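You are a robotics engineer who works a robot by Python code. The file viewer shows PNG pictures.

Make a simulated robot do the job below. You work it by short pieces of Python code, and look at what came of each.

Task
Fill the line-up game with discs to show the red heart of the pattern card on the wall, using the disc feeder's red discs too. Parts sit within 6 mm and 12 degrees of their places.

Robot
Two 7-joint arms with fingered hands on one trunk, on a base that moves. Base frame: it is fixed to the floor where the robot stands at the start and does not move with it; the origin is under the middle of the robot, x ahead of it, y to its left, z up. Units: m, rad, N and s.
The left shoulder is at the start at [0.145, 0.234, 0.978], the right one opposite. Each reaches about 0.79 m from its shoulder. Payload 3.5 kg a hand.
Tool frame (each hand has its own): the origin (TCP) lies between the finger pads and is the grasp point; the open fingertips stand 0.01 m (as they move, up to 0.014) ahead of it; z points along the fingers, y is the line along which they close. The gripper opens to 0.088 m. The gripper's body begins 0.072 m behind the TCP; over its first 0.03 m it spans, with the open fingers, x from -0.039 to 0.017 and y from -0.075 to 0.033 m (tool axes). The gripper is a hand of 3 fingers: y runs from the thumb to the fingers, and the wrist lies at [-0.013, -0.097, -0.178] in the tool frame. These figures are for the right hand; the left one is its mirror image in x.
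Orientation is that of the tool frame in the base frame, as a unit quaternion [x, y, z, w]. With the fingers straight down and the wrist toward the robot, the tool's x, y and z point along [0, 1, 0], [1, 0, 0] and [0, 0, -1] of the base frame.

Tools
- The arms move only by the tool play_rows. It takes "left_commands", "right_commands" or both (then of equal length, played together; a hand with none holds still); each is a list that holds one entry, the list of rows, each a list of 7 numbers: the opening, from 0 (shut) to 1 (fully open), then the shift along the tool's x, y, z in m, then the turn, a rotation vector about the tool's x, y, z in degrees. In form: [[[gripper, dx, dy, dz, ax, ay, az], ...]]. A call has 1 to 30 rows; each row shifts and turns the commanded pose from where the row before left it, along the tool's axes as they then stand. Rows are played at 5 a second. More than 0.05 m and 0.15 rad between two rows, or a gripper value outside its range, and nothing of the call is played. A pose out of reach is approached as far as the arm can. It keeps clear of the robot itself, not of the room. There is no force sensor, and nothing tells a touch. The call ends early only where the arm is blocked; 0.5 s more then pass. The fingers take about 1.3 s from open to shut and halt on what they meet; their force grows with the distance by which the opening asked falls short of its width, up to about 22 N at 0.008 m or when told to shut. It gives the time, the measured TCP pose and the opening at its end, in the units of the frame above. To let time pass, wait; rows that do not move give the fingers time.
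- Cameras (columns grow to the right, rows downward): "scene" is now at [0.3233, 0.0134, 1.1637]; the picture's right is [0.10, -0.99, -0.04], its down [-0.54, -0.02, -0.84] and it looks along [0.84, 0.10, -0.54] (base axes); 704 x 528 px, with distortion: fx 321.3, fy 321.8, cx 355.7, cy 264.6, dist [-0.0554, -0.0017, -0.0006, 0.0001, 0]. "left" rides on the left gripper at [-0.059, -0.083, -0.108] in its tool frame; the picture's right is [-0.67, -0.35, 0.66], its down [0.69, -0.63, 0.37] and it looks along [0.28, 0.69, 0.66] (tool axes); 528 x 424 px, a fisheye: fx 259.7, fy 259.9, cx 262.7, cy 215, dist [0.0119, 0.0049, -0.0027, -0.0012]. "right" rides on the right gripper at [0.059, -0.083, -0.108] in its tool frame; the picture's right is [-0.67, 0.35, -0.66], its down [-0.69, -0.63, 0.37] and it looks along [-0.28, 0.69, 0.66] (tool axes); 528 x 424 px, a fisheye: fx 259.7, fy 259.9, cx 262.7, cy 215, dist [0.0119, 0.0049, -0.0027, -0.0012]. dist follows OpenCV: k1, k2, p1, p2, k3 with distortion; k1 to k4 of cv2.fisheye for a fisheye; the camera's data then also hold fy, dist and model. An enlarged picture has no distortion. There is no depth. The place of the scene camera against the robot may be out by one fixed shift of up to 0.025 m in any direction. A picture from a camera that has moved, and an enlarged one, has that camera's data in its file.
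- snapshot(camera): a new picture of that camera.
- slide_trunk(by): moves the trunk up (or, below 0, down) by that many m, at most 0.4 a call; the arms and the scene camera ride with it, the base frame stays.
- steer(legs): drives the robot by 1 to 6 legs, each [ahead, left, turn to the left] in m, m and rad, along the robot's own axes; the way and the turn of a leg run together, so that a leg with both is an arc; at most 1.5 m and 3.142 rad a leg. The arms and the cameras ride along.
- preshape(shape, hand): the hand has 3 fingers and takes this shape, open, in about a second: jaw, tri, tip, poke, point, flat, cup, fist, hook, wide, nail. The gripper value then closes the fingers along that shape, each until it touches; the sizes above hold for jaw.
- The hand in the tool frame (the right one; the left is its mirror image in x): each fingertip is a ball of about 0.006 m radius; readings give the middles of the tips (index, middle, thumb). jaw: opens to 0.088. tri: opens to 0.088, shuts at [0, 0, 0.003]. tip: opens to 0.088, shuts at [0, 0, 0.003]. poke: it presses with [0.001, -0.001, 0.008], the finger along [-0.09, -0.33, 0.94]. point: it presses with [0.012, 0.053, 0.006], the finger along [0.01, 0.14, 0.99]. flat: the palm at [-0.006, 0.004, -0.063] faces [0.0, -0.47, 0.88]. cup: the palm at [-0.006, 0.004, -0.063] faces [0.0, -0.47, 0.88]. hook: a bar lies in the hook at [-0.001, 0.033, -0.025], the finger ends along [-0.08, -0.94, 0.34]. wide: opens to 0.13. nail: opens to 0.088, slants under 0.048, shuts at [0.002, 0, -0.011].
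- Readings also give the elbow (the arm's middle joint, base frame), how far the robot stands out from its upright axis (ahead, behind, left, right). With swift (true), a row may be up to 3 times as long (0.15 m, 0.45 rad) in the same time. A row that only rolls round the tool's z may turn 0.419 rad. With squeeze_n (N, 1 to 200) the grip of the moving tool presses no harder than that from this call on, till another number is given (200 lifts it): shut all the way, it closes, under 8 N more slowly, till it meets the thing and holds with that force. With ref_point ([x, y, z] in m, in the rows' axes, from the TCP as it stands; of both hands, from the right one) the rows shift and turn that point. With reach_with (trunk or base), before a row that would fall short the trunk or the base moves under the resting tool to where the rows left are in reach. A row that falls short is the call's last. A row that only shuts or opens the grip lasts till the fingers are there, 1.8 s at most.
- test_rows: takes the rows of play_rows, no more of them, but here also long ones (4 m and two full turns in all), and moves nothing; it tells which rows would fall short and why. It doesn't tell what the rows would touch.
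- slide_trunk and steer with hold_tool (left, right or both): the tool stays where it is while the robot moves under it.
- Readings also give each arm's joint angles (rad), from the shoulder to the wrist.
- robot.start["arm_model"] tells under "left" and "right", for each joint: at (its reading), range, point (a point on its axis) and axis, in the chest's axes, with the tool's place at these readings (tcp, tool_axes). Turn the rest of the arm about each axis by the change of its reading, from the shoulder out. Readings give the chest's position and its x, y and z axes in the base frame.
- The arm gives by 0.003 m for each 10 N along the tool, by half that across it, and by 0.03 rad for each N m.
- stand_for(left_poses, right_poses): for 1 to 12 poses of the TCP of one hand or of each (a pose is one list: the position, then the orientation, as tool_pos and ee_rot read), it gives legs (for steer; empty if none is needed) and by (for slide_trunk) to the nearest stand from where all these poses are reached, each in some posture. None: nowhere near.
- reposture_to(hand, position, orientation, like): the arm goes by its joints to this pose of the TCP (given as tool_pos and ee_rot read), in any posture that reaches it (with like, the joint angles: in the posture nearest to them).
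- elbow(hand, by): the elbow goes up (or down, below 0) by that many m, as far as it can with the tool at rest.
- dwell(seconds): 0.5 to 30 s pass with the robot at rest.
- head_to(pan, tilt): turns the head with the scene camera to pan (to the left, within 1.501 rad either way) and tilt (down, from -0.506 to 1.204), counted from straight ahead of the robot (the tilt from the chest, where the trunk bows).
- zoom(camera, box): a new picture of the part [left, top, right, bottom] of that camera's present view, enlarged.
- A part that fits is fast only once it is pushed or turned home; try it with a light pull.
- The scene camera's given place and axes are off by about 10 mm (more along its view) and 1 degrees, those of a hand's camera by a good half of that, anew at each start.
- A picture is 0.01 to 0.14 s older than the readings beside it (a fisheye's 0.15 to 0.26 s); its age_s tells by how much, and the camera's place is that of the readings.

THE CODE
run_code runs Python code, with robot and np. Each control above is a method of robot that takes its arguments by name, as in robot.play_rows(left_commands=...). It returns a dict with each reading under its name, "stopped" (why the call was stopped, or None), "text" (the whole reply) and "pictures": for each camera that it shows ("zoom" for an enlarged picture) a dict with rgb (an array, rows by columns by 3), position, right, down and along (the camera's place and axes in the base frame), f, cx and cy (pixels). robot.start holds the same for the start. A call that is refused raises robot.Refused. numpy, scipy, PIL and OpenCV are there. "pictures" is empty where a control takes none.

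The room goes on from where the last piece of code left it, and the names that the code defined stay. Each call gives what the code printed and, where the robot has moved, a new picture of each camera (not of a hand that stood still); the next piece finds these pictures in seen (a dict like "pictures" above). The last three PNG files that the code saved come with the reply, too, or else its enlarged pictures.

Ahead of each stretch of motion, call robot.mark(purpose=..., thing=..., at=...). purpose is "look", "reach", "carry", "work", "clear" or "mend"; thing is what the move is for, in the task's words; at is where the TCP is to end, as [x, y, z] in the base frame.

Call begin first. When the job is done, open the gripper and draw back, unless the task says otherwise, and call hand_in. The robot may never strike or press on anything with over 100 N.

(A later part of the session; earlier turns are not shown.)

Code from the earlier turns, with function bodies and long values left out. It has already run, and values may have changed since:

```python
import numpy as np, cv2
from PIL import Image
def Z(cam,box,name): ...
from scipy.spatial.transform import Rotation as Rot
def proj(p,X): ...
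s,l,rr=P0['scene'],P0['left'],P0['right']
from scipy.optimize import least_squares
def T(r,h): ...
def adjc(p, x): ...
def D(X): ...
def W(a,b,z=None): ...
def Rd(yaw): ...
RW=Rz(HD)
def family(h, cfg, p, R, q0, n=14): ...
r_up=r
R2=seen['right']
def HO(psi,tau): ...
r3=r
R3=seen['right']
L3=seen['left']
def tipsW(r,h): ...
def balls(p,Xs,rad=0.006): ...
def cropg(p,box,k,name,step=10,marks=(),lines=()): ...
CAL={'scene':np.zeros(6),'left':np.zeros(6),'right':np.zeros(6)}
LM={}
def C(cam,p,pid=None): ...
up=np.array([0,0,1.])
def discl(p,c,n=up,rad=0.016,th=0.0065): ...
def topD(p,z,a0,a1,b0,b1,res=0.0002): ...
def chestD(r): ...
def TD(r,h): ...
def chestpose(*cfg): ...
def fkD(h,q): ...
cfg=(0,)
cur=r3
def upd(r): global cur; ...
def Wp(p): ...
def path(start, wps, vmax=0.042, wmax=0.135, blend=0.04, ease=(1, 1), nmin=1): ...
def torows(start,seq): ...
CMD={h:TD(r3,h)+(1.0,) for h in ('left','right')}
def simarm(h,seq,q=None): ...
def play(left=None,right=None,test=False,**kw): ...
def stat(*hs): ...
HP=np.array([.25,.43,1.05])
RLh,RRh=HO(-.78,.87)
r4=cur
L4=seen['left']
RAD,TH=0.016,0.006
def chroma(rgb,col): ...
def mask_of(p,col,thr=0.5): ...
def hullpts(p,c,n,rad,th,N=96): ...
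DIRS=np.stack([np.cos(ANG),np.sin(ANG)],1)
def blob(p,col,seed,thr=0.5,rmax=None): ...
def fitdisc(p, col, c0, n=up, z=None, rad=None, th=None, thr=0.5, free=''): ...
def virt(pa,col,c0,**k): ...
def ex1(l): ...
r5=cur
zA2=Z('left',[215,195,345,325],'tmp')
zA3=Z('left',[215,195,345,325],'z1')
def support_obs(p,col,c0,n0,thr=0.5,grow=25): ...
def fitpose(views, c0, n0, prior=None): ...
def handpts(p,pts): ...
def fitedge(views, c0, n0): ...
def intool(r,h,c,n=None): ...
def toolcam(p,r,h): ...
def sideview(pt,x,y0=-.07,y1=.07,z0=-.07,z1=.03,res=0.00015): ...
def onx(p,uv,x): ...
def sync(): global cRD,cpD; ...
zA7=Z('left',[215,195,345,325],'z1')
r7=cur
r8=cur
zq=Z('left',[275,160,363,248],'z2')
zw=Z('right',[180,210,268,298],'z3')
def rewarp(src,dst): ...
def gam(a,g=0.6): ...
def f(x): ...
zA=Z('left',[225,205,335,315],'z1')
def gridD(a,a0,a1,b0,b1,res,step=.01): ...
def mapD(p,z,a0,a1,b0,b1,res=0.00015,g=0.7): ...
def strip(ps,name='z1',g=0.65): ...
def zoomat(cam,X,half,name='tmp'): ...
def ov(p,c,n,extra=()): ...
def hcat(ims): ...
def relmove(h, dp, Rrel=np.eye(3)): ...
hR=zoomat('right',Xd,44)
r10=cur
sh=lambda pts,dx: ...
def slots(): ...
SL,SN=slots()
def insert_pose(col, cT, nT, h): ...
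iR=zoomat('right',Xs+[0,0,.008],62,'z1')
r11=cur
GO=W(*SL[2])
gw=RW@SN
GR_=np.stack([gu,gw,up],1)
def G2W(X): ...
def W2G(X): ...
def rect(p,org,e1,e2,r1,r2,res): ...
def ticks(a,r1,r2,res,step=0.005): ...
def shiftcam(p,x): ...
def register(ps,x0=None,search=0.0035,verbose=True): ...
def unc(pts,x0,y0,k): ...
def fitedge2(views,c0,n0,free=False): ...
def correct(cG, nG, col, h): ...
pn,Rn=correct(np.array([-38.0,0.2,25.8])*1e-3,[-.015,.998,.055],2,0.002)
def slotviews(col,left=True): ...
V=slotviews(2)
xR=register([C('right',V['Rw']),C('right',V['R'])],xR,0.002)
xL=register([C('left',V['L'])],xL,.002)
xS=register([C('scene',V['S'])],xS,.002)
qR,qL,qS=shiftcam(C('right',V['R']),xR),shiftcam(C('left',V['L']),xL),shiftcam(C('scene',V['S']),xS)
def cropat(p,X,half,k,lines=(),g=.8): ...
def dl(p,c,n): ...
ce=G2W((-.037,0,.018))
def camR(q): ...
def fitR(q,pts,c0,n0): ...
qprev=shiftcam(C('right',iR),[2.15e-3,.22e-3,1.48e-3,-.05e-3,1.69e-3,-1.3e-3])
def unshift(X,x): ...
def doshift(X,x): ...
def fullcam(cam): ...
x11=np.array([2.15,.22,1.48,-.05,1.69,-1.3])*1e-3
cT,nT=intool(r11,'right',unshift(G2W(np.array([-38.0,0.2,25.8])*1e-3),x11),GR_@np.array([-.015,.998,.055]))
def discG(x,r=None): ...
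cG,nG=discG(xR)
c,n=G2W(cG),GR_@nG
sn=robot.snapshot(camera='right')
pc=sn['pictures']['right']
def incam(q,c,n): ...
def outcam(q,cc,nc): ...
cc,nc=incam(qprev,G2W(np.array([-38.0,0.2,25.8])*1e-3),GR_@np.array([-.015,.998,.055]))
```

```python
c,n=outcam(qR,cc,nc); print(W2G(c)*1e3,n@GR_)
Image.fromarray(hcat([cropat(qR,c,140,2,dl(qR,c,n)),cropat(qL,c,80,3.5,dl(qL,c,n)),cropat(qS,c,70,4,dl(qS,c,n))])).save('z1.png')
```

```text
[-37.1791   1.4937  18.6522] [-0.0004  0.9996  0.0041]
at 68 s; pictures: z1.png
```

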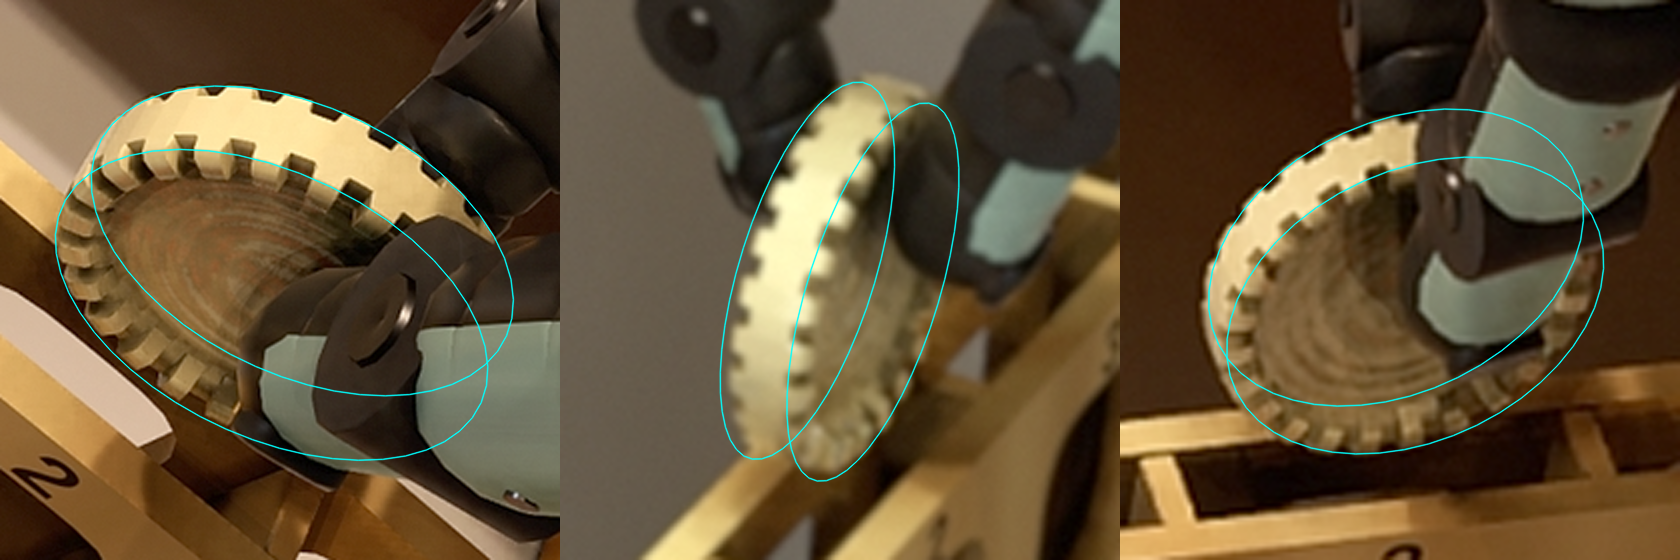

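```python
p,R,_=CMD['right']
p1=p-0.0014*SN+np.array([0,0,-.0005])
o=play(right=[(p1,R,0),(p1+[0,0,-.001],R,0),(p1+[0,0,-.0035],R,0),(p1+[0,0,-.006],R,0)],squeeze_n=3)
def look(col,left=True,name='z1'):
    global V,xR,xL,xS,qR,qL,qS
    V=slotviews(col,left)
    xR=register([C('right',V['Rw']),C('right',V['R'])],xR,0.003); qR=shiftcam(C('right',V['R']),xR)
    xS=register([C('scene',V['S'])],xS,.002); qS=shiftcam(C('scene',V['S']),xS)
    if left: xL=register([C('left',V['L'])],xL,.002); qL=shiftcam(C('left',V['L']),xL)
    c,n=outcam(qR,cc,nc); print('disc in game frame mm',np.round(W2G(c)*1e3-[37*(col-3),0,0],2),np.round(n@GR_,3))
    Image.fromarray(hcat([cropat(qR,c,140,2,dl(qR,c,n))]+([cropat(qL,c,80,3.5,dl(qL,c,n))] if left else [])+[cropat(qS,c,70,4,dl(qS,c,n))])).save(name+'.png')
    return W2G(c),n@GR_
look(2);
```

```text
right t=69.4 tcp [0.3931 0.2086 0.9464] err mm [ 0.4 -1.2  0.3] rot mrad [ 3. -2. -1.] open 0.0007 
    q [1.218, 0.885, -1.133, 1.484, 1.19, -1.23, 1.309] elbow [0.061 0.018 1.15 ] tips [[0.001, 0.006, 0.003], [-0.0063, -0.0028, -0.0439], [-0.0003, -0.0067, 0.003]]
reg [ 1.92  0.14  2.29 -0.    1.92 -2.71] n 6 5 rms mm 0.03
reg [ 0.45  0.93 -1.35 -0.03  0.61 -1.08] n 8 4 rms mm 0.05
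reg [-2.38  0.11  3.38 -0.03 -5.38  1.82] n 6 2 rms mm 0.06
disc in game frame mm [ 1.7   0.87 11.51] [0.003 1.    0.004]
at 69 s; pictures: scene, right, z1.png
```

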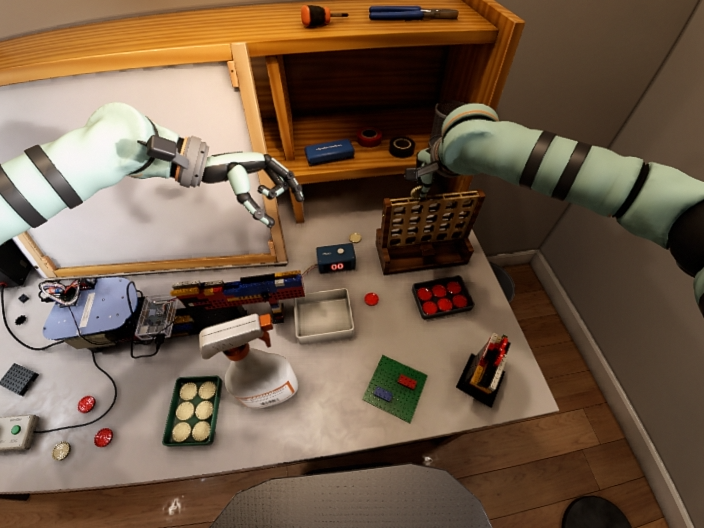

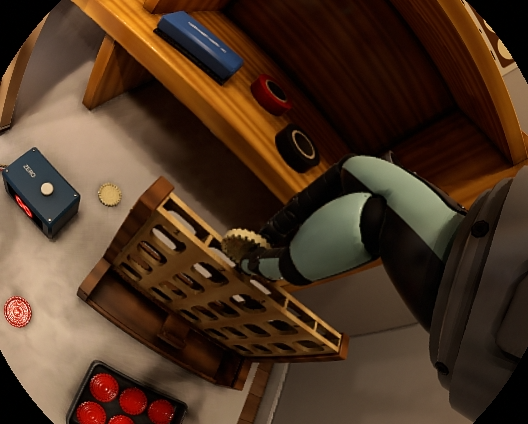

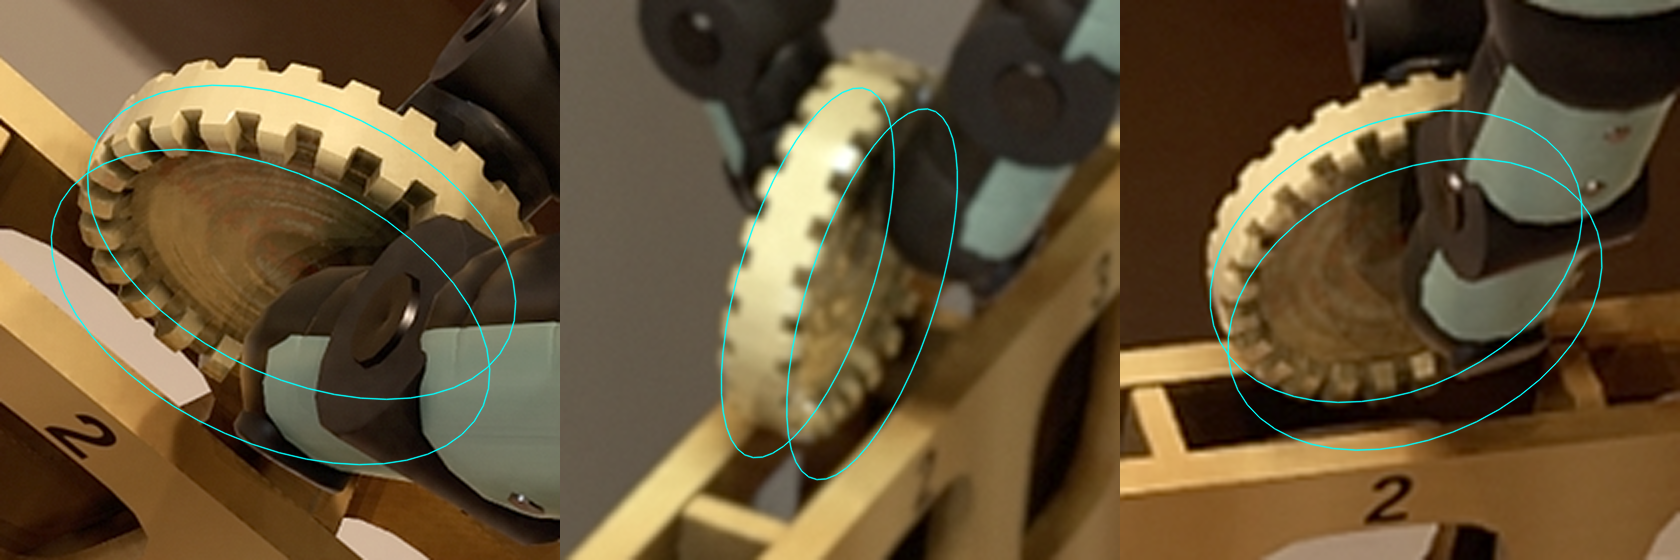

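```python
def cropk(p,X,half,k,name,lines=(),g=.8):
    uv=proj(p,X); h,w=p['rgb'].shape[:2]; x0=int(np.clip(uv[0]-half,0,w-2*half)); y0=int(np.clip(uv[1]-half,0,h-2*half))
    cropg(dict(rgb=gam(p['rgb'],g)),(x0,y0,x0+2*half,y0+2*half),k,name,lines=lines); return (x0,y0,k)
ce=G2W((-.036,0.001,.014))
def slotlines(p,col):
    u=.037*(col-3); return [proj(p,G2W([(u-.017,-.0044,0),(u-.017,.0044,0),(u+.017,.0044,0),(u+.017,-.0044,0),(u-.017,-.0044,0)]))]
bR=cropk(qR,ce,140,3,'z1',slotlines(qR,2)); bL=cropk(qL,ce,80,5,'z2',slotlines(qL,2)); bS=cropk(qS,ce,65,6,'z3',slotlines(qS,2))
```

```text
at 69 s; pictures: z1.png, z2.png, z3.png
```

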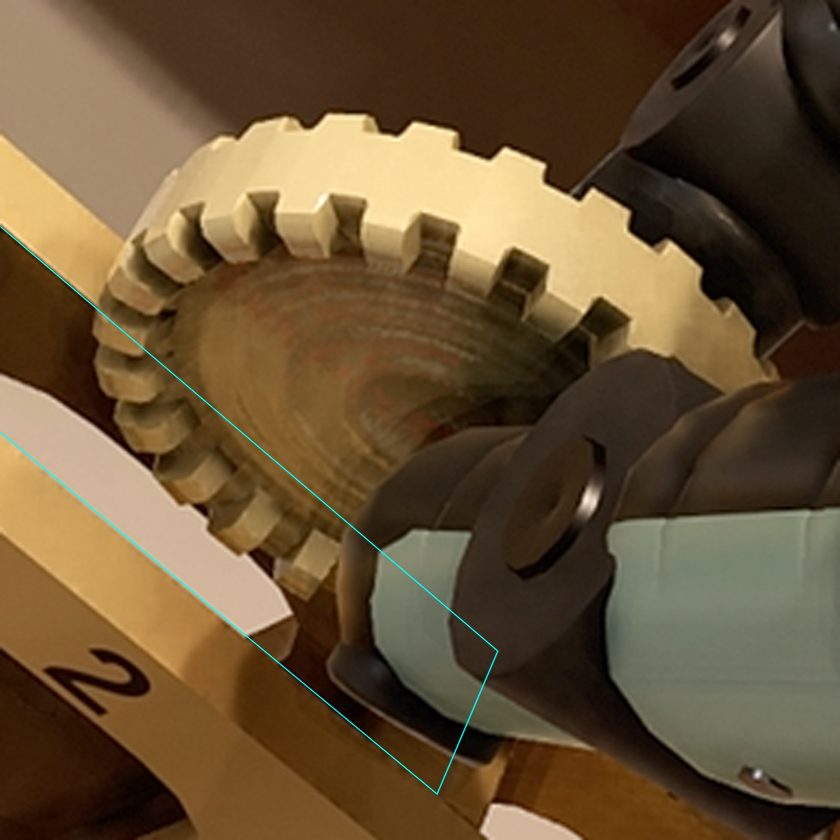

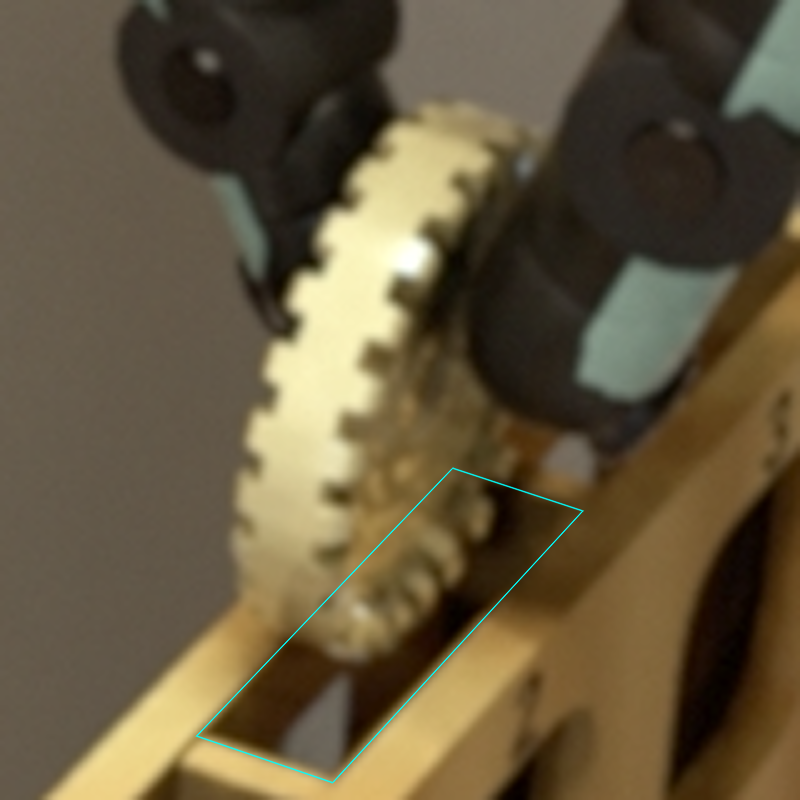

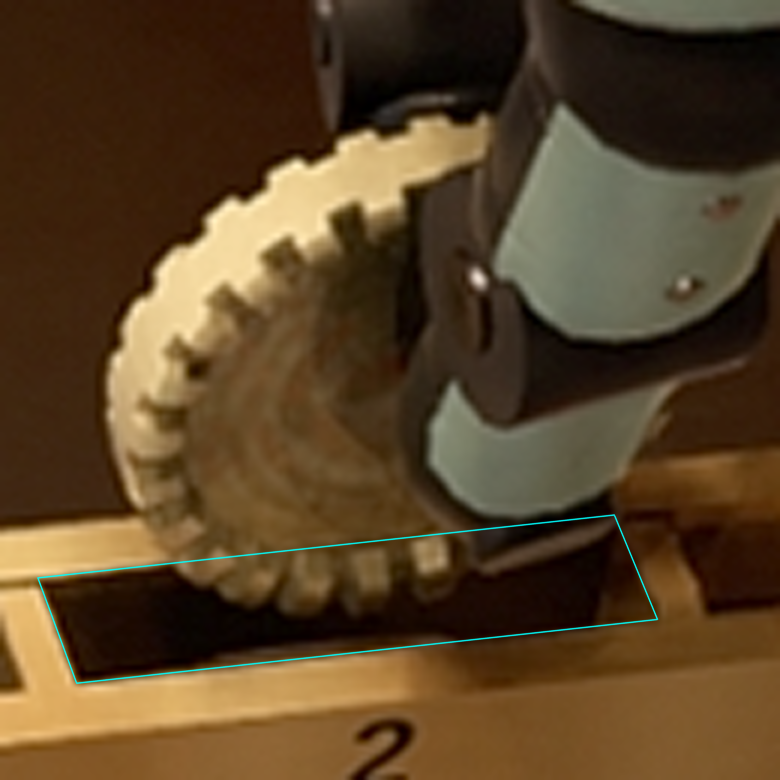

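```python
eR=unc([(93,335),(97,300),(108,272),(135,228),(172,172),(215,138),(255,121),(290,116),(330,113),(368,115),(415,121),(455,131),(503,147),(543,163),(594,187),(630,208),(668,238),(702,268),(730,297),(758,340),(777,378),(97,382),(112,425),(153,485),(180,505),(207,535),(243,557),(276,583),(305,600)],*bR)
eL=unc([(232,545),(234,490),(243,430),(262,360),(285,295),(313,235),(345,180),(388,122),(420,103),(460,100),(505,115),(537,140),(240,595),(275,632),(335,660),(375,657),(410,632),(462,580),(492,530),(516,468)],*bL)
eS=unc([(105,410),(108,360),(124,315),(156,262),(208,213),(270,168),(340,133),(410,116),(485,112),(113,460),(135,515),(170,560),(215,590),(255,611),(310,615),(370,613),(440,598),(660,438)],*bS)
for nm,vw,fr in (('RLS free',[(qR,eR),(qL,eL),(qS,eS)],True),('RLS',[(qR,eR),(qL,eL),(qS,eS)],False),('R',[(qR,eR)],False),('RS',[(qR,eR),(qS,eS)],False),('RL',[(qR,eR),(qL,eL)],False),('LS',[(qS,eS),(qL,eL)],False)):
    c,n,r_,t_,e=fitedge2(vw,ce,gw,fr); print(nm,np.round(W2G(c)*1e3,2),n@GR_,round(r_*1e3,2),round(t_*1e3,2),round(e,2))
c,n,r_,t_,e=fitedge2([(qR,eR)],ce,gw)
Image.fromarray(hcat([cropat(qR,c,140,2,dl(qR,c,n)),cropat(qL,c,80,3.5,dl(qL,c,n)),cropat(qS,c,70,4,dl(qS,c,n))])).save('z1.png')
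```

```text
RLS free [-36.34   1.    15.7 ] [-0.0028  0.9993  0.037 ] 16.0 5.47 0.77
RLS [-36.32   0.92  15.79] [-0.0091  0.9984  0.0565] 16.0 6.0 0.8
R [-35.66   2.55  13.84] [-0.0249  0.9989  0.0396] 16.0 6.0 0.49
RS [-36.48   0.6   16.22] [-0.0147  0.998   0.0617] 16.0 6.0 0.7
RL [-36.26   1.02  15.64] [-0.0118  0.9984  0.0546] 16.0 6.0 0.79
LS [-36.49   0.72  16.11] [0.0022 0.9991 0.0422] 16.0 6.0 0.68
at 69 s; pictures: z1.png
```

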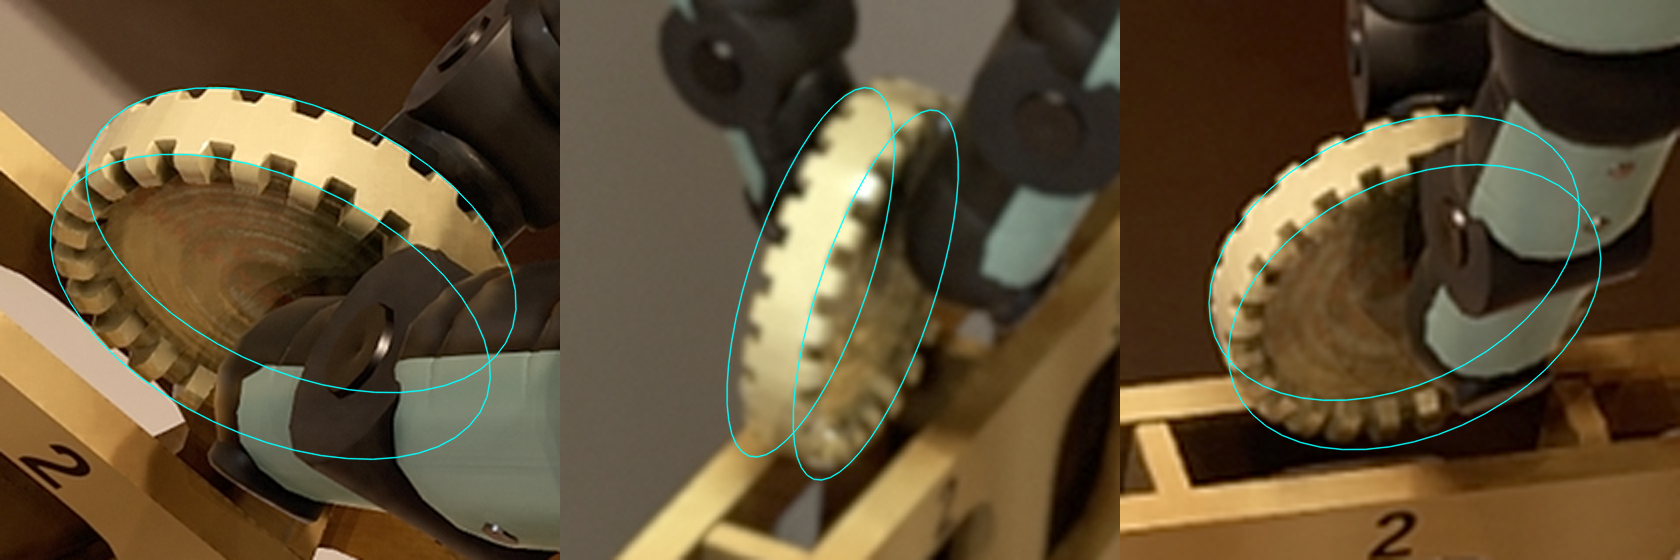

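```python
c,n,r_,t_,e=fitedge2([(qR,eR),(qL,eL),(qS,eS)],ce,gw); cc,nc=incam(qR,c,n)
robot.mark(purpose="mend", thing="cream disc to column 2", at=Wp(CMD['right'][0]-np.array([.002,0,.008])))
p,R,_=CMD['right']
p1=p-0.0019*SN+np.array([0,0.0005,.0012])
o=play(right=[(p+[0,0,.0025],R,0),(p1+[0,0,.0013],R,0),(p1,R,0)],squeeze_n=3)
look(2);
```

```text
right t=70.5 tcp [0.3929 0.2098 0.9465] err mm [ 2.1 -0.5 -0.8] rot mrad [ 3. -2. -1.] open 0.0001 
    q [1.22, 0.883, -1.133, 1.489, 1.19, -1.237, 1.316] elbow [0.063 0.022 1.151] tips [[0.0011, 0.0064, 0.0035], [-0.0063, -0.0028, -0.0439], [-0.0001, -0.0054, 0.0022]]
reg [ 2.09 -0.82  1.21 -0.01  1.78 -3.75] n 7 7 rms mm 0.03
reg [ 0.3   0.83 -1.09 -0.    1.02 -0.69] n 8 4 rms mm 0.01
reg [-1.87  0.58  2.61 -0.01 -6.1  -0.78] n 4 3 rms mm 0.10
disc in game frame mm [-1.75  0.13 16.48] [-0.009  0.998  0.056]
at 70 s; pictures: scene, z1.png
```

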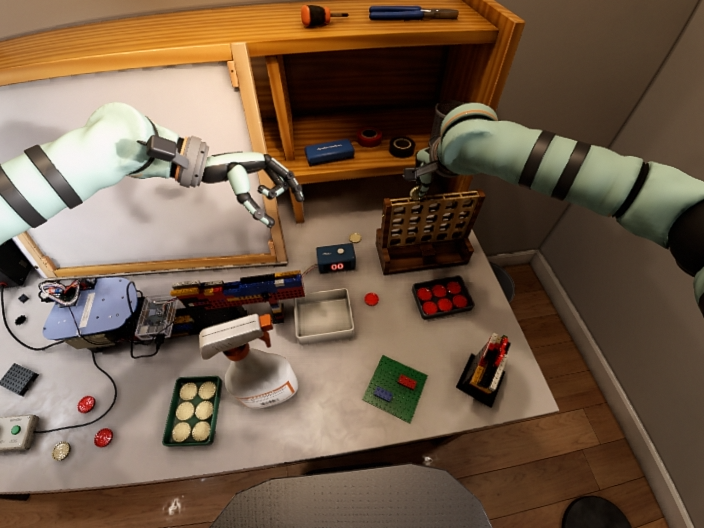

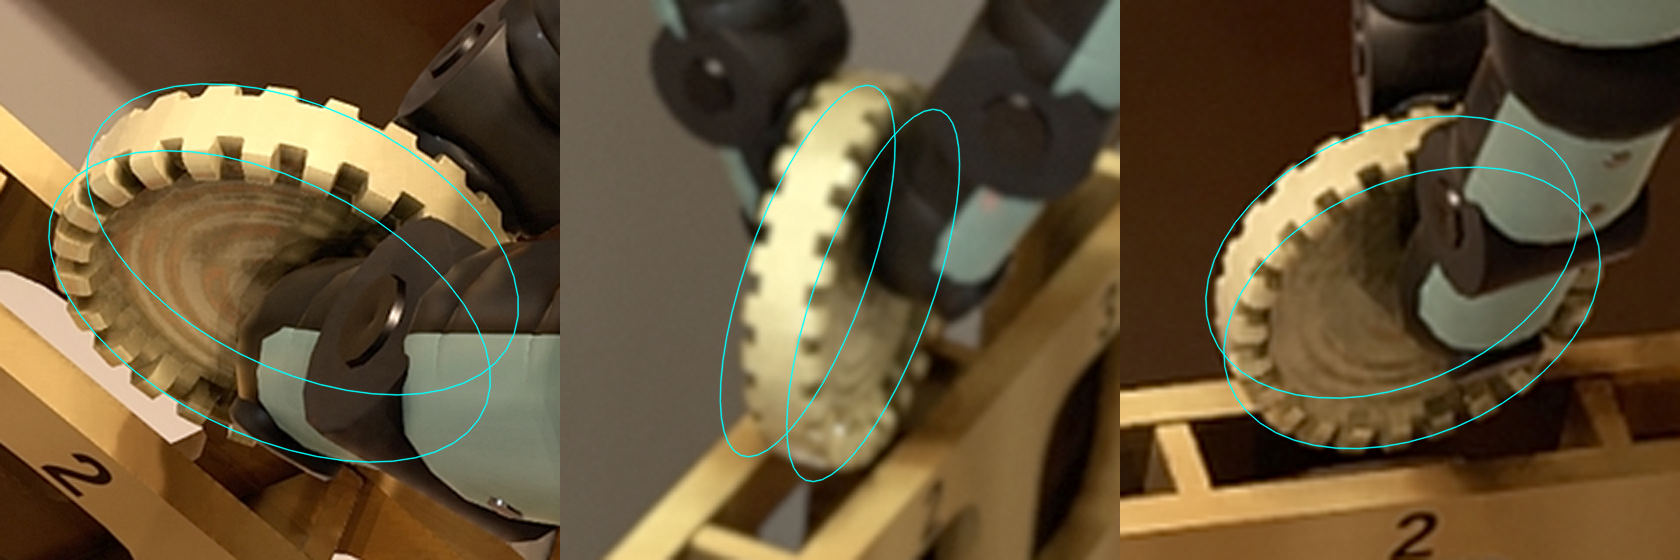

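```python
robot.mark(purpose="carry", thing="cream disc to column 2", at=Wp(CMD['right'][0]-np.array([0,0,.008])))
p,R,_=CMD['right']
o=play(right=[(p+[0,0,-dz],R,0) for dz in (.002,.005,.008)],squeeze_n=3)
look(2);
```

```text
right t=71.4 tcp [0.3923 0.2106 0.9372] err mm [ 1.6  0.3 -2.1] rot mrad [ 3. -2. -1.] open 0.0001 
    q [1.206, 0.876, -1.134, 1.484, 1.171, -1.222, 1.316] elbow [0.062 0.02  1.147] tips [[0.0011, 0.0064, 0.0035], [-0.0063, -0.0028, -0.0439], [0.0009, -0.004, 0.0032]]
reg [ 1.07  1.1   1.93  0.    0.02 -4.1 ] n 6 6 rms mm 0.08
reg [ 0.19  0.71 -1.   -0.06  0.68 -1.08] n 7 4 rms mm 0.10
reg [ 0.09  1.81  0.95 -0.03 -1.56  3.03] n 5 1 rms mm 0.07
disc in game frame mm [-1.25 -0.88  8.36] [-0.008  0.998  0.057]
at 71 s; pictures: scene, right, z1.png
```

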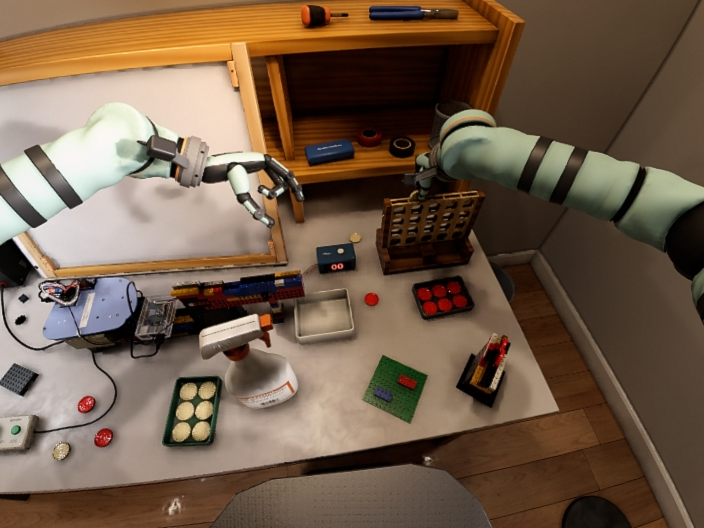

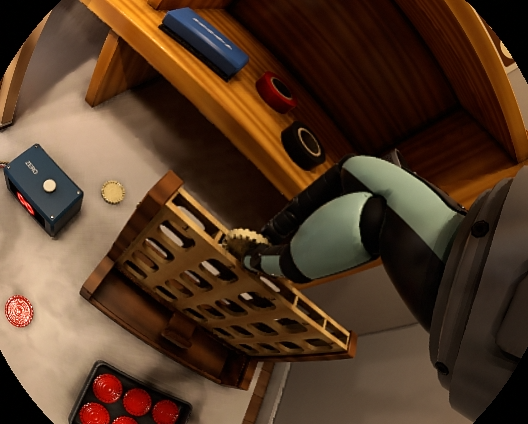

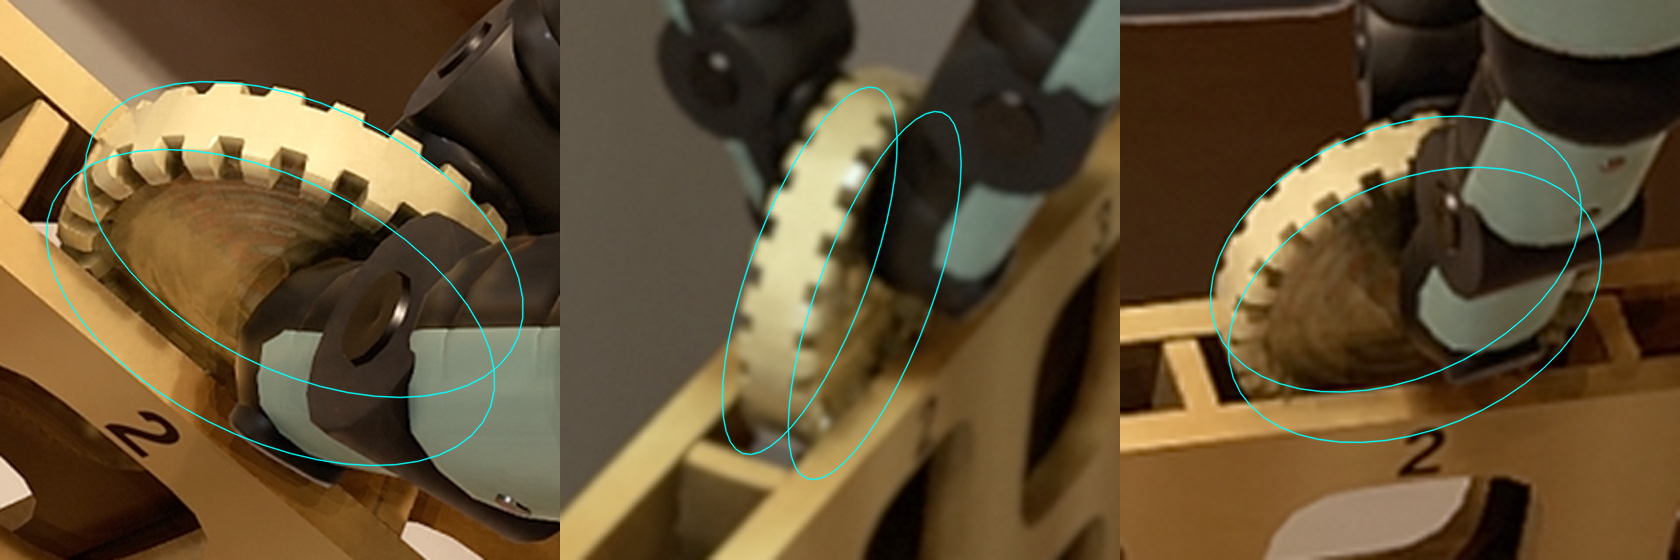

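```python
p,R,_=CMD['right']
robot.mark(purpose="clear", thing="cream disc in column 2", at=Wp(p+np.array([0,0,.03])))
o=play(right=[(p,R,.26),(p+[0,0,.002],R,.26),(p+[0,0,.012],R,.26),(p+[0,0,.03],R,.26)])
def gamepic(name='z1'):
    q=Z('scene',[370,175,490,280],'tmp'); q=C('scene',q)
    Image.fromarray(gam(rect(shiftcam(q,xS),(0,-.0084,0),(1,0,0),(0,0,1),(-.115,.115),(.02,-.16),.0004),.7)).save(name+'.png')
def Z(cam,box,name):
    p=robot.zoom(camera=cam,box=box)['pictures']['zoom']
    if name!='tmp': Image.fromarray(p['rgb']).save(name+'.png')
    return p
gamepic()
```

```text
right t=73.7 tcp [0.3898 0.2096 0.9704] err mm [-1.  -0.7  1.1] rot mrad [ 3. -2. -1.] open 0.0227 
    q [1.246, 0.911, -1.114, 1.527, 1.241, -1.286, 1.326] elbow [0.06  0.015 1.16 ] tips [[0.0001, 0.0171, 0.0031], [-0.0067, -0.0031, -0.0401], [0.0, -0.0177, 0.0036]]
at 74 s; pictures: scene, right, z1.png
```

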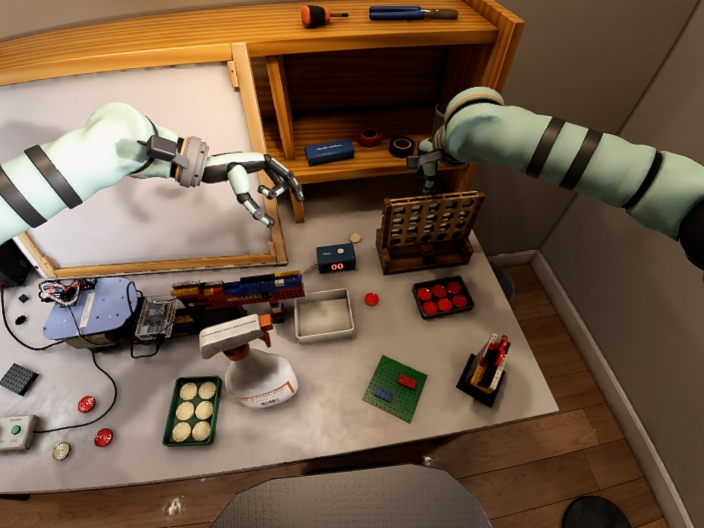

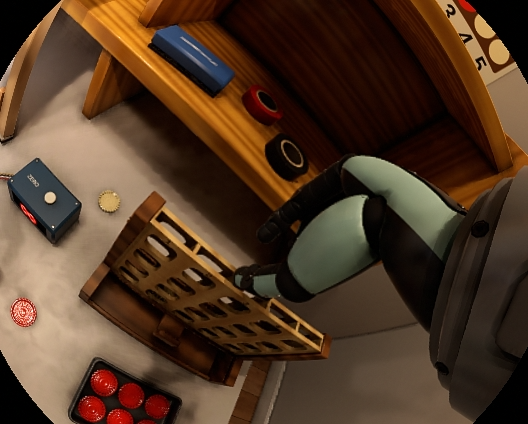

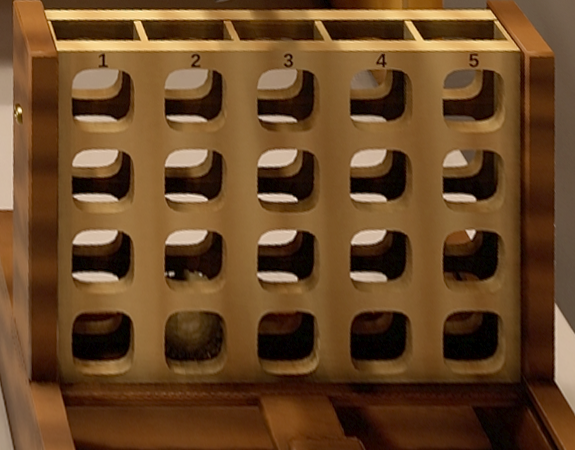

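```python
zl2_=C('scene',Z('scene',[20,375,150,470],'tmp'))
Image.fromarray(mapD(zl2_,0.738,.02,.20,.80,1.0,0.0003)).save('z1.png')
sync()
def left_to(d,yaw,z=.768,g=.47):
    return path(CMD['left'],[((.24,.66,1.07),HO(-.55,.35)[0],g),((d[0]+.02,d[1]-.01,.96),Rd(yaw*.8-.05),g),((d[0],d[1],.86),Rd(yaw),g),((d[0],d[1],z),Rd(yaw),g)])
for n,ys in (('cr2',(-.3,0,.3,.6,1.0)),('red2',(0,.3)),('red1',(0,.3,.6))):
    for y in ys: print(n,y,end=' '); simarm('left',left_to(D(LM[n]),y))
```

```text
cr2 -0.3 left 19 rows; bottle 0.136 margin 0.02 err 0.2645 |q6| 0.09 dq 0.41 [ 2.07  2.34 -2.55  1.94  2.84 -0.09 -1.73] elbow [-0.23  0.95  1.23]
cr2 0 left 19 rows; bottle 0.136 margin 0.22 err 0.0002 |q6| 0.12 dq 0.35 [ 0.24  1.75 -1.41  1.91  2.06  0.48 -0.62] elbow [-0.12  0.97  1.22]
cr2 0.3 left 19 rows; bottle 0.136 margin 0.02 err 0.0005 |q6| 0.33 dq 0.59 [ 1.15  1.64 -2.47  1.97 -0.44 -0.83  2.98] elbow [-0.06  0.96  1.23]
cr2 0.6 left 19 rows; bottle 0.136 margin 0.03 err 0.0001 |q6| 0.52 dq 0.29 [ 1.1   1.63 -2.36  2.04 -0.05 -0.98  2.97] elbow [-0.06  0.96  1.22]
cr2 1.0 left 21 rows; bottle 0.136 margin 0.03 err 0.0001 |q6| 0.69 dq 0.24 [ 0.81  1.63 -1.91  2.09  0.45 -1.19  2.97] elbow [-0.07  0.96  1.21]
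red2 0 left 18 rows; bottle 0.136 margin 0.06 err 0.0002 |q6| 0.40 dq 0.38 [ 1.18  1.57 -2.44  2.08 -0.48 -0.85  2.76] elbow [-0.04  0.95  1.22]
red2 0.3 left 18 rows; bottle 0.136 margin 0.02 err 0.0150 |q6| 0.59 dq 0.30 [ 0.86  1.61 -2.03  2.16 -0.08 -1.01  2.66] elbow [-0.06  0.96  1.2 ]
red1 0 left 18 rows; bottle 0.136 margin 0.32 err 0.0002 |q6| 0.27 dq 0.51 [ 0.83  1.64 -1.86  1.84 -0.5  -0.44  2.53] elbow [-0.07  0.96  1.21]
red1 0.3 left 18 rows; bottle 0.136 margin 0.26 err 0.0001 |q6| 0.52 dq 0.29 [ 0.76  1.62 -1.76  1.92 -0.02 -0.68  2.43] elbow [-0.07  0.96  1.2 ]
red1 0.6 left 19 rows; bottle 0.136 margin 0.21 err 0.0000 |q6| 0.69 dq 0.22 [ 0.72  1.59 -1.66  1.97  0.32 -0.94  2.51] elbow [-0.07  0.96  1.19]
at 74 s; pictures: z1.png
```

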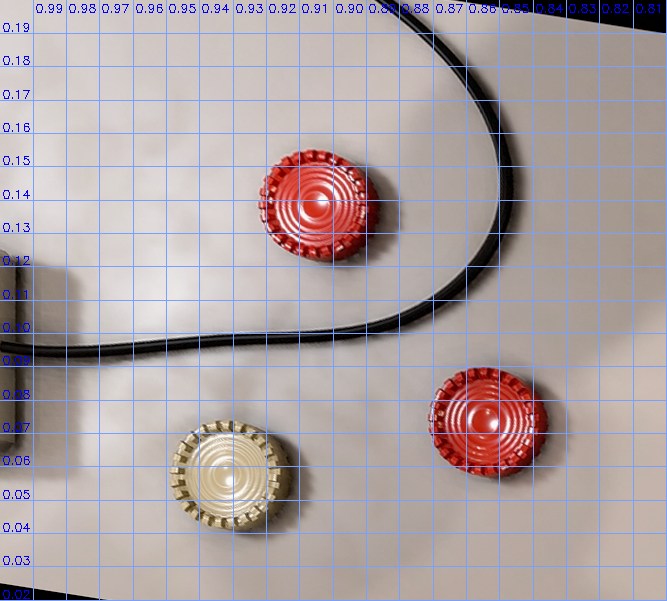

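```python
def withelbow(h,dz):
    q=np.array(cur[h+'_joint angles']); p,R,P=fkD(h,q)
    o=family(h,cfg,p,R,q,n=14); return min(o,key=lambda t:abs(t[1][2]-(P[3][2]+dz)))[0]
for dz in (0,-.06,-.12):
    q0=withelbow('left',dz); print('elbow',dz,np.round(q0,2))
    for n,y in (('cr2',.3),('cr2',.7),('red2',0),('red2',.3),('c3',0),('c4',0)):
        d=D(LM[n]); g=.47
        for via in ([(.25,.70,1.06),(.17,d[1]-.02,.93)],):
            if n[0]=='c' and n[1]!='r': via=[(.22,.66,1.08),(.13,d[1]+.03,.98)]
            seq=path(CMD['left'],[(via[0],HO(-.5,.3)[0],g),(via[1],Rd(y*.7-.05),g),((d[0],d[1],.81),Rd(y),g),((d[0],d[1],.75),Rd(y),g)])
            print('  ',n,y,end=' '); simarm('left',seq,q0)
```

```text
elbow 0 [ 1.25  0.96 -1.11  1.53  2.55 -0.98  0.3 ]
   cr2 0.3 left 19 rows; bottle 0.136 margin 0.21 err 0.0002 |q6| 0.43 dq 0.37 [ 0.64  1.67 -1.88  1.94 -0.4  -0.75  2.79] elbow [-0.09  0.97  1.21]
   cr2 0.7 left 20 rows; bottle 0.136 margin 0.20 err 0.0001 |q6| 0.63 dq 0.25 [ 0.55  1.63 -1.71  2.01  0.12 -1.    2.8 ] elbow [-0.09  0.97  1.19]
   red2 0 left 18 rows; bottle 0.136 margin 0.24 err 0.0002 |q6| 0.51 dq 0.35 [ 0.48  1.62 -1.62  2.04 -0.38 -0.7   2.43] elbow [-0.1   0.97  1.19]
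   red2 0.3 left 18 rows; bottle 0.136 margin 0.18 err 0.0002 |q6| 0.64 dq 0.31 [ 0.49  1.58 -1.6   2.1  -0.05 -0.97  2.52] elbow [-0.09  0.97  1.18]
   c3 0 left 17 rows; bottle 0.062 margin 0.02 err 0.0665 |q6| 0.80 dq 0.28 [ 0.58  1.29 -1.54  2.21  0.18 -1.22  2.19] elbow [-0.04  0.94  1.11]
   c4 0 left 17 rows; bottle 0.030 margin 0.02 err 0.0859 |q6| 0.82 dq 0.32 [ 0.56  1.18 -1.5   2.23  0.25 -1.36  2.18] elbow [-0.04  0.92  1.08]
elbow -0.06 [ 1.08  0.85 -0.81  1.52  2.34 -1.17  0.49]
   cr2 0.3 left 19 rows; bottle 0.136 margin 0.37 err 0.0002 |q6| 0.38 dq 0.35 [ 0.25  1.68 -1.41  1.94 -0.33 -0.69  2.62] elbow [-0.12  0.97  1.2 ]
   cr2 0.7 left 20 rows; bottle 0.136 margin 0.30 err 0.0001 |q6| 0.59 dq 0.27 [ 0.12  1.62 -1.18  2.01  0.18 -0.98  2.61] elbow [-0.13  0.97  1.18]
   red2 0 left 18 rows; bottle 0.136 margin 0.25 err 0.0001 |q6| 0.49 dq 0.37 [ 0.04  1.59 -1.08  2.03 -0.25 -0.61  2.15] elbow [-0.13  0.97  1.17]
   red2 0.3 left 18 rows; bottle 0.136 margin 0.19 err 0.0002 |q6| 0.65 dq 0.32 [ 0.04  1.54 -1.06  2.1   0.03 -0.91  2.27] elbow [-0.13  0.97  1.16]
   c3 0 left 17 rows; bottle 0.062 margin 0.02 err 0.0551 |q6| 0.84 dq 0.28 [ 0.1   1.18 -0.95  2.2   0.25 -1.17  1.77] elbow [-0.12  0.94  1.06]
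   c4 0 left 17 rows; bottle 0.030 margin 0.02 err 0.0714 |q6| 0.93 dq 0.30 [ 0.1   1.05 -0.94  2.22  0.28 -1.31  1.75] elbow [-0.13  0.92  1.02]
elbow -0.12 [ 0.9   0.58 -0.38  1.51  2.12 -1.58  0.73]
   cr2 0.3 left 19 rows; bottle 0.130 margin 0.40 err 0.0000 |q6| 0.96 dq 0.16 [-0.53  0.53  0.37  1.91  0.89 -0.96  0.35] elbow [-0.31  0.83  0.98]
   cr2 0.7 left 20 rows; bottle 0.130 margin 0.34 err 0.0000 |q6| 1.11 dq 0.15 [-0.53  0.63  0.21  1.98  0.52 -1.11  1.17] elbow [-0.3   0.85  0.99]
   red2 0 left 18 rows; bottle 0.129 margin 0.28 err 0.0000 |q6| 0.95 dq 0.17 [-0.52  0.57  0.22  2.    0.93 -0.95  0.21] elbow [-0.31  0.84  0.98]
   red2 0.3 left 18 rows; bottle 0.130 margin 0.23 err 0.0000 |q6| 1.00 dq 0.16 [-0.53  0.64  0.1   2.07  0.57 -1.    0.83] elbow [-0.3   0.85  0.99]
   c3 0 left 17 rows; bottle 0.062 margin 0.02 err 0.0320 |q6| 1.16 dq 0.19 [-0.27  0.79 -0.41  2.18  0.37 -1.16  1.15] elbow [-0.23  0.88  0.98]
   c4 0 left 17 rows; bottle 0.030 margin 0.02 err 0.0525 |q6| 1.28 dq 0.20 [-0.16  0.81 -0.59  2.21  0.3  -1.28  1.35] elbow [-0.2   0.88  0.98]
at 74 s; pictures: none, as the robot has not moved
```

```python
d=D(LM['cr2'])+np.array([.002,-.003,0])
robot.mark(purpose="reach", thing="cream disc", at=Wp((d[0],d[1],.7495)))
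upd(robot.elbow(hand='left',by=-0.10)); stat('left'); sync()
def left_to(d,yaw,z=.768,g=.47):
    return path(CMD['left'],[((.25,.70,1.06),HO(-.5,.3)[0],g),((.17,d[1]-.02,.93),Rd(yaw*.7-.05),g),((d[0],d[1],.81),Rd(yaw),g),((d[0],d[1],z),Rd(yaw),g)])
dH=HP+RLh@np.array([0,0,.008]); PSO=dH-(0.013+0.035)*RRh[:,2]
def right_back(n=1): return path(CMD['right'],[(CMD['right'][0]+np.array([-.03,.02,.05]),Rd(.1),.26),(PSO,RRh,.26)],nmin=n)
Rp=Rd(0.1); seqL=left_to(d,0.1); seqR=right_back(len(seqL))
simarm('left',seqL); simarm('right',seqR)
o=play(left=seqL,right=seqR)
def hover_fit(col,guess,name='z1',z=None):
    q=C('left',zoomat('left',W(*guess),55)); c0=W(*guess)
    pts=blob(q,col,proj(q,c0)); hs=(pts@DIRS.T).max(0)+.5
    tb=proj(q,tipsW(cur,'left')[2])-proj(q,c0); ok=DIRS@(tb/np.linalg.norm(tb))<0.6
    def f(x): return ((hullpts(q,np.array([x[0],x[1],x[2] if z is None else z]),up,RAD,TH)@DIRS.T).max(0)-hs)[ok]
    so=least_squares(f,c0,x_scale=1e-3,loss='soft_l1'); c=np.array([so.x[0],so.x[1],so.x[2] if z is None else z])
    # the same point, seen from the nominal camera mount at the commanded pose (free of reading noise)
    Image.fromarray(cropat(q,c,170,1.5,dl(q,c,up)+balls(q,tipsW(cur,'left')[[0,2]]))).save(name+'.png')
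    print('disc',D(c),'rms %.2f'%np.sqrt((so.fun**2).mean())); return q,c
q,c=hover_fit('cream',(d[0],d[1],.741))
def mount(r_,h,p_):
    p,R=T(r_,h); return R.T@(p_['position']-p),R.T@camR(p_)
for r_,p_ in ((r4,zA),(r5,zA2),(r7,zA7),(r8,zq),(r3,L3),(cur,seen['left'])): print(mount(r_,'left',p_)[0])
```

```text
left t=74.8 tcp [0.2799 0.4606 1.0448] err mm [ 0.2  0.5 -1.6] rot mrad [ 2. -1.  2.] open 0.0468 
    q [0.939, 0.679, -0.513, 1.515, 2.176, -1.436, 0.661] elbow [0.084 0.793 1.07 ] tips [[0.0002, 0.0301, 0.0027], [0.0064, -0.0027, -0.04], [0.0001, -0.0309, 0.0021]]
left 19 rows; bottle 0.136 margin 0.46 err 0.0000 |q6| 0.78 dq 0.20 [-0.62  0.79  0.27  1.9   1.06 -0.78  0.25] elbow [-0.31  0.89  1.03]
right 19 rows; bottle 0.134 margin 0.19 err 0.0000 |q6| 0.86 dq 0.07 [ 0.97  0.95 -0.91  2.32  0.56 -0.86  1.22] elbow [ 0.03 -0.01  1.11]
left t=79.6 tcp [0.0573 0.9281 0.7715] err mm [-0.9 -0.2  3.5] rot mrad [-1.  2. -4.] open 0.0417 
    q [-0.592, 0.771, 0.286, 1.899, 1.075, -0.824, 0.229] elbow [-0.311  0.882  1.03 ] tips [[0.0008, 0.0256, 0.003], [0.0066, -0.0033, -0.0391], [-0.0002, -0.0274, 0.0019]]
right t=79.6 tcp [0.2235 0.4048 1.0817] err mm [-0.4  1.2  0.2] rot mrad [-1.  5. -2.] open 0.0227 
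    q [0.967, 0.941, -0.904, 2.309, 0.569, -0.857, 1.21] elbow [ 0.022 -0.008  1.11 ] tips [[0.0001, 0.0171, 0.0031], [-0.0067, -0.0031, -0.0401], [0.0, -0.0177, 0.0036]]
disc [0.0584 0.9283 0.7414] rms 0.69
[-0.0474 -0.0447 -0.0924]
[-0.0602 -0.0838 -0.1091]
[-0.0582 -0.0835 -0.108 ]
[-0.059  -0.0816 -0.1088]
[-0.0583 -0.0838 -0.1087]
[-0.3951  0.1553 -0.3906]
at 80 s; pictures: scene, right, left, z1.png
```

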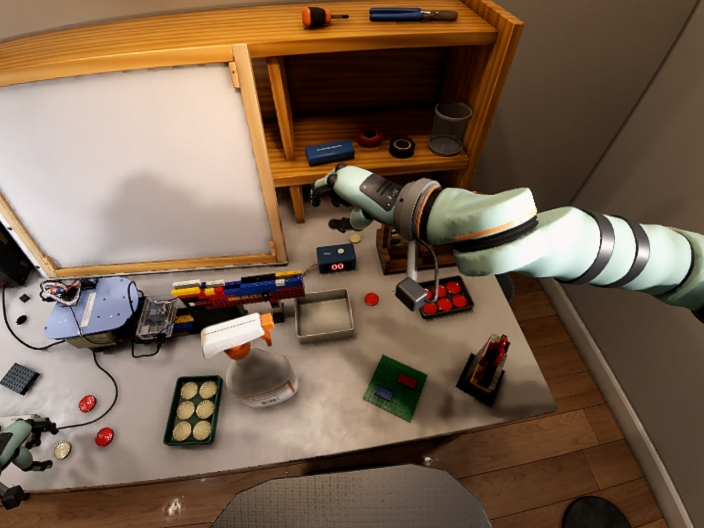

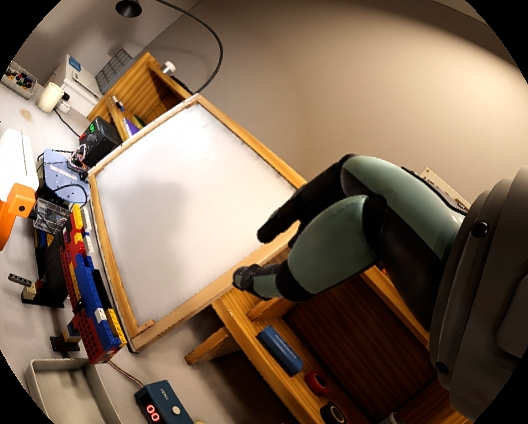

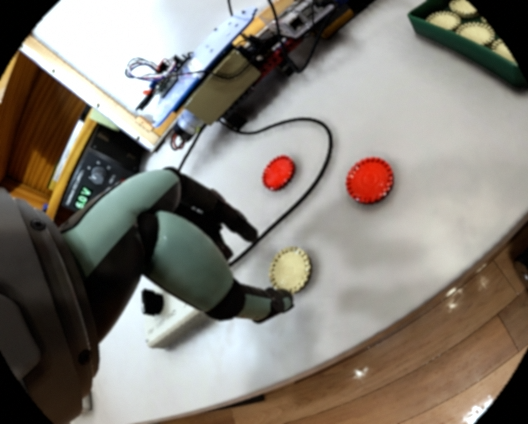

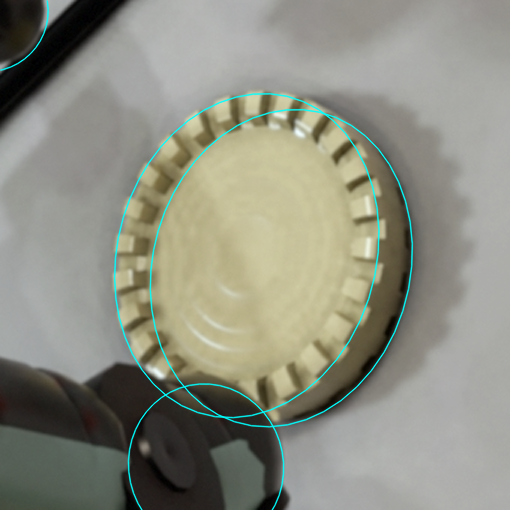

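```python
def meanR(Rs): return Rot.from_matrix(np.array(Rs)).mean().as_matrix()
MOUNT={'left':(np.array([-.059,-.083,-.108]),meanR([mount(a,'left',b)[1] for a,b in ((r5,zA2),(r7,zA7),(r8,zq),(r3,L3),(r4,L4),(robot.start,l),(cur,robot.snapshot(camera='left')['pictures']['left']))])),
       'right':(np.array([.059,-.083,-.108]),meanR([mount(a,'right',b)[1] for a,b in ((r11,iR),(r3,R3),(r8,zw),(robot.start,rr),(r_up,R2))]))}
def TC(h,p):
    q=dict(p); t,R=MOUNT[h]; q['position']=t; q['right'],q['down'],q['along']=R[:,0],R[:,1],R[:,2]; return adjc(q,CAL[h])
def w2tool(h,q,c,n=None):
    cc_,nc_=incam(q,c,up if n is None else n); return outcam(TC(h,q),cc_,nc_)
dn=np.array([0,0,-1.])
print('attempt 1 on the desk',fitedge([(TC('left',zA3),[(133,290),(136,262),(147,233),(160,211),(200,177),(222,172),(248,177),(276,193),(296,218),(305,250),(305,280),(297,310),(284,333)])],np.array([0,0,.01]),dn))
def flatfit(h,p,col,c0,nT=dn,zT=None):
    q=TC(h,p); pts=blob(q,col,proj(q,c0)); hs=(pts@DIRS.T).max(0)+.5
    tb=proj(q,np.array(cur[h+'_fingertips'][2]))-proj(q,c0); ok=DIRS@(tb/np.linalg.norm(tb))<0.6
    un=lambda x:np.array([x[0],x[1],x[2] if zT is None else zT])
    so=least_squares(lambda x:((hullpts(q,un(x),nT,RAD,TH)@DIRS.T).max(0)-hs)[ok],c0,x_scale=1e-3,loss='soft_l1')
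    return un(so.x),np.sqrt((so.fun**2).mean())
print('attempt 1 closed',flatfit('left',zA3,'cream',np.array([0,0,.01])),'hover',flatfit('left',zA2,'cream',np.array([0,0,.016])))
cT0,e=flatfit('left',q,'cream',np.array([0,0,.03])); print('now',cT0,e)
```

```text
attempt 1 on the desk (array([0.0007, 0.0009, 0.0095]), array([ 0.0116,  0.0373, -0.9992]), np.float64(0.4996117593017749))
attempt 1 closed (array([-0.0008, -0.0016,  0.0054]), np.float64(4.427298254247784)) hover (array([-0.0006,  0.    ,  0.0164]), np.float64(0.7640453703922124))
now [-0.0016  0.0006  0.0291] 0.7037286155442396
at 80 s; pictures: none, as the robot has not moved
```

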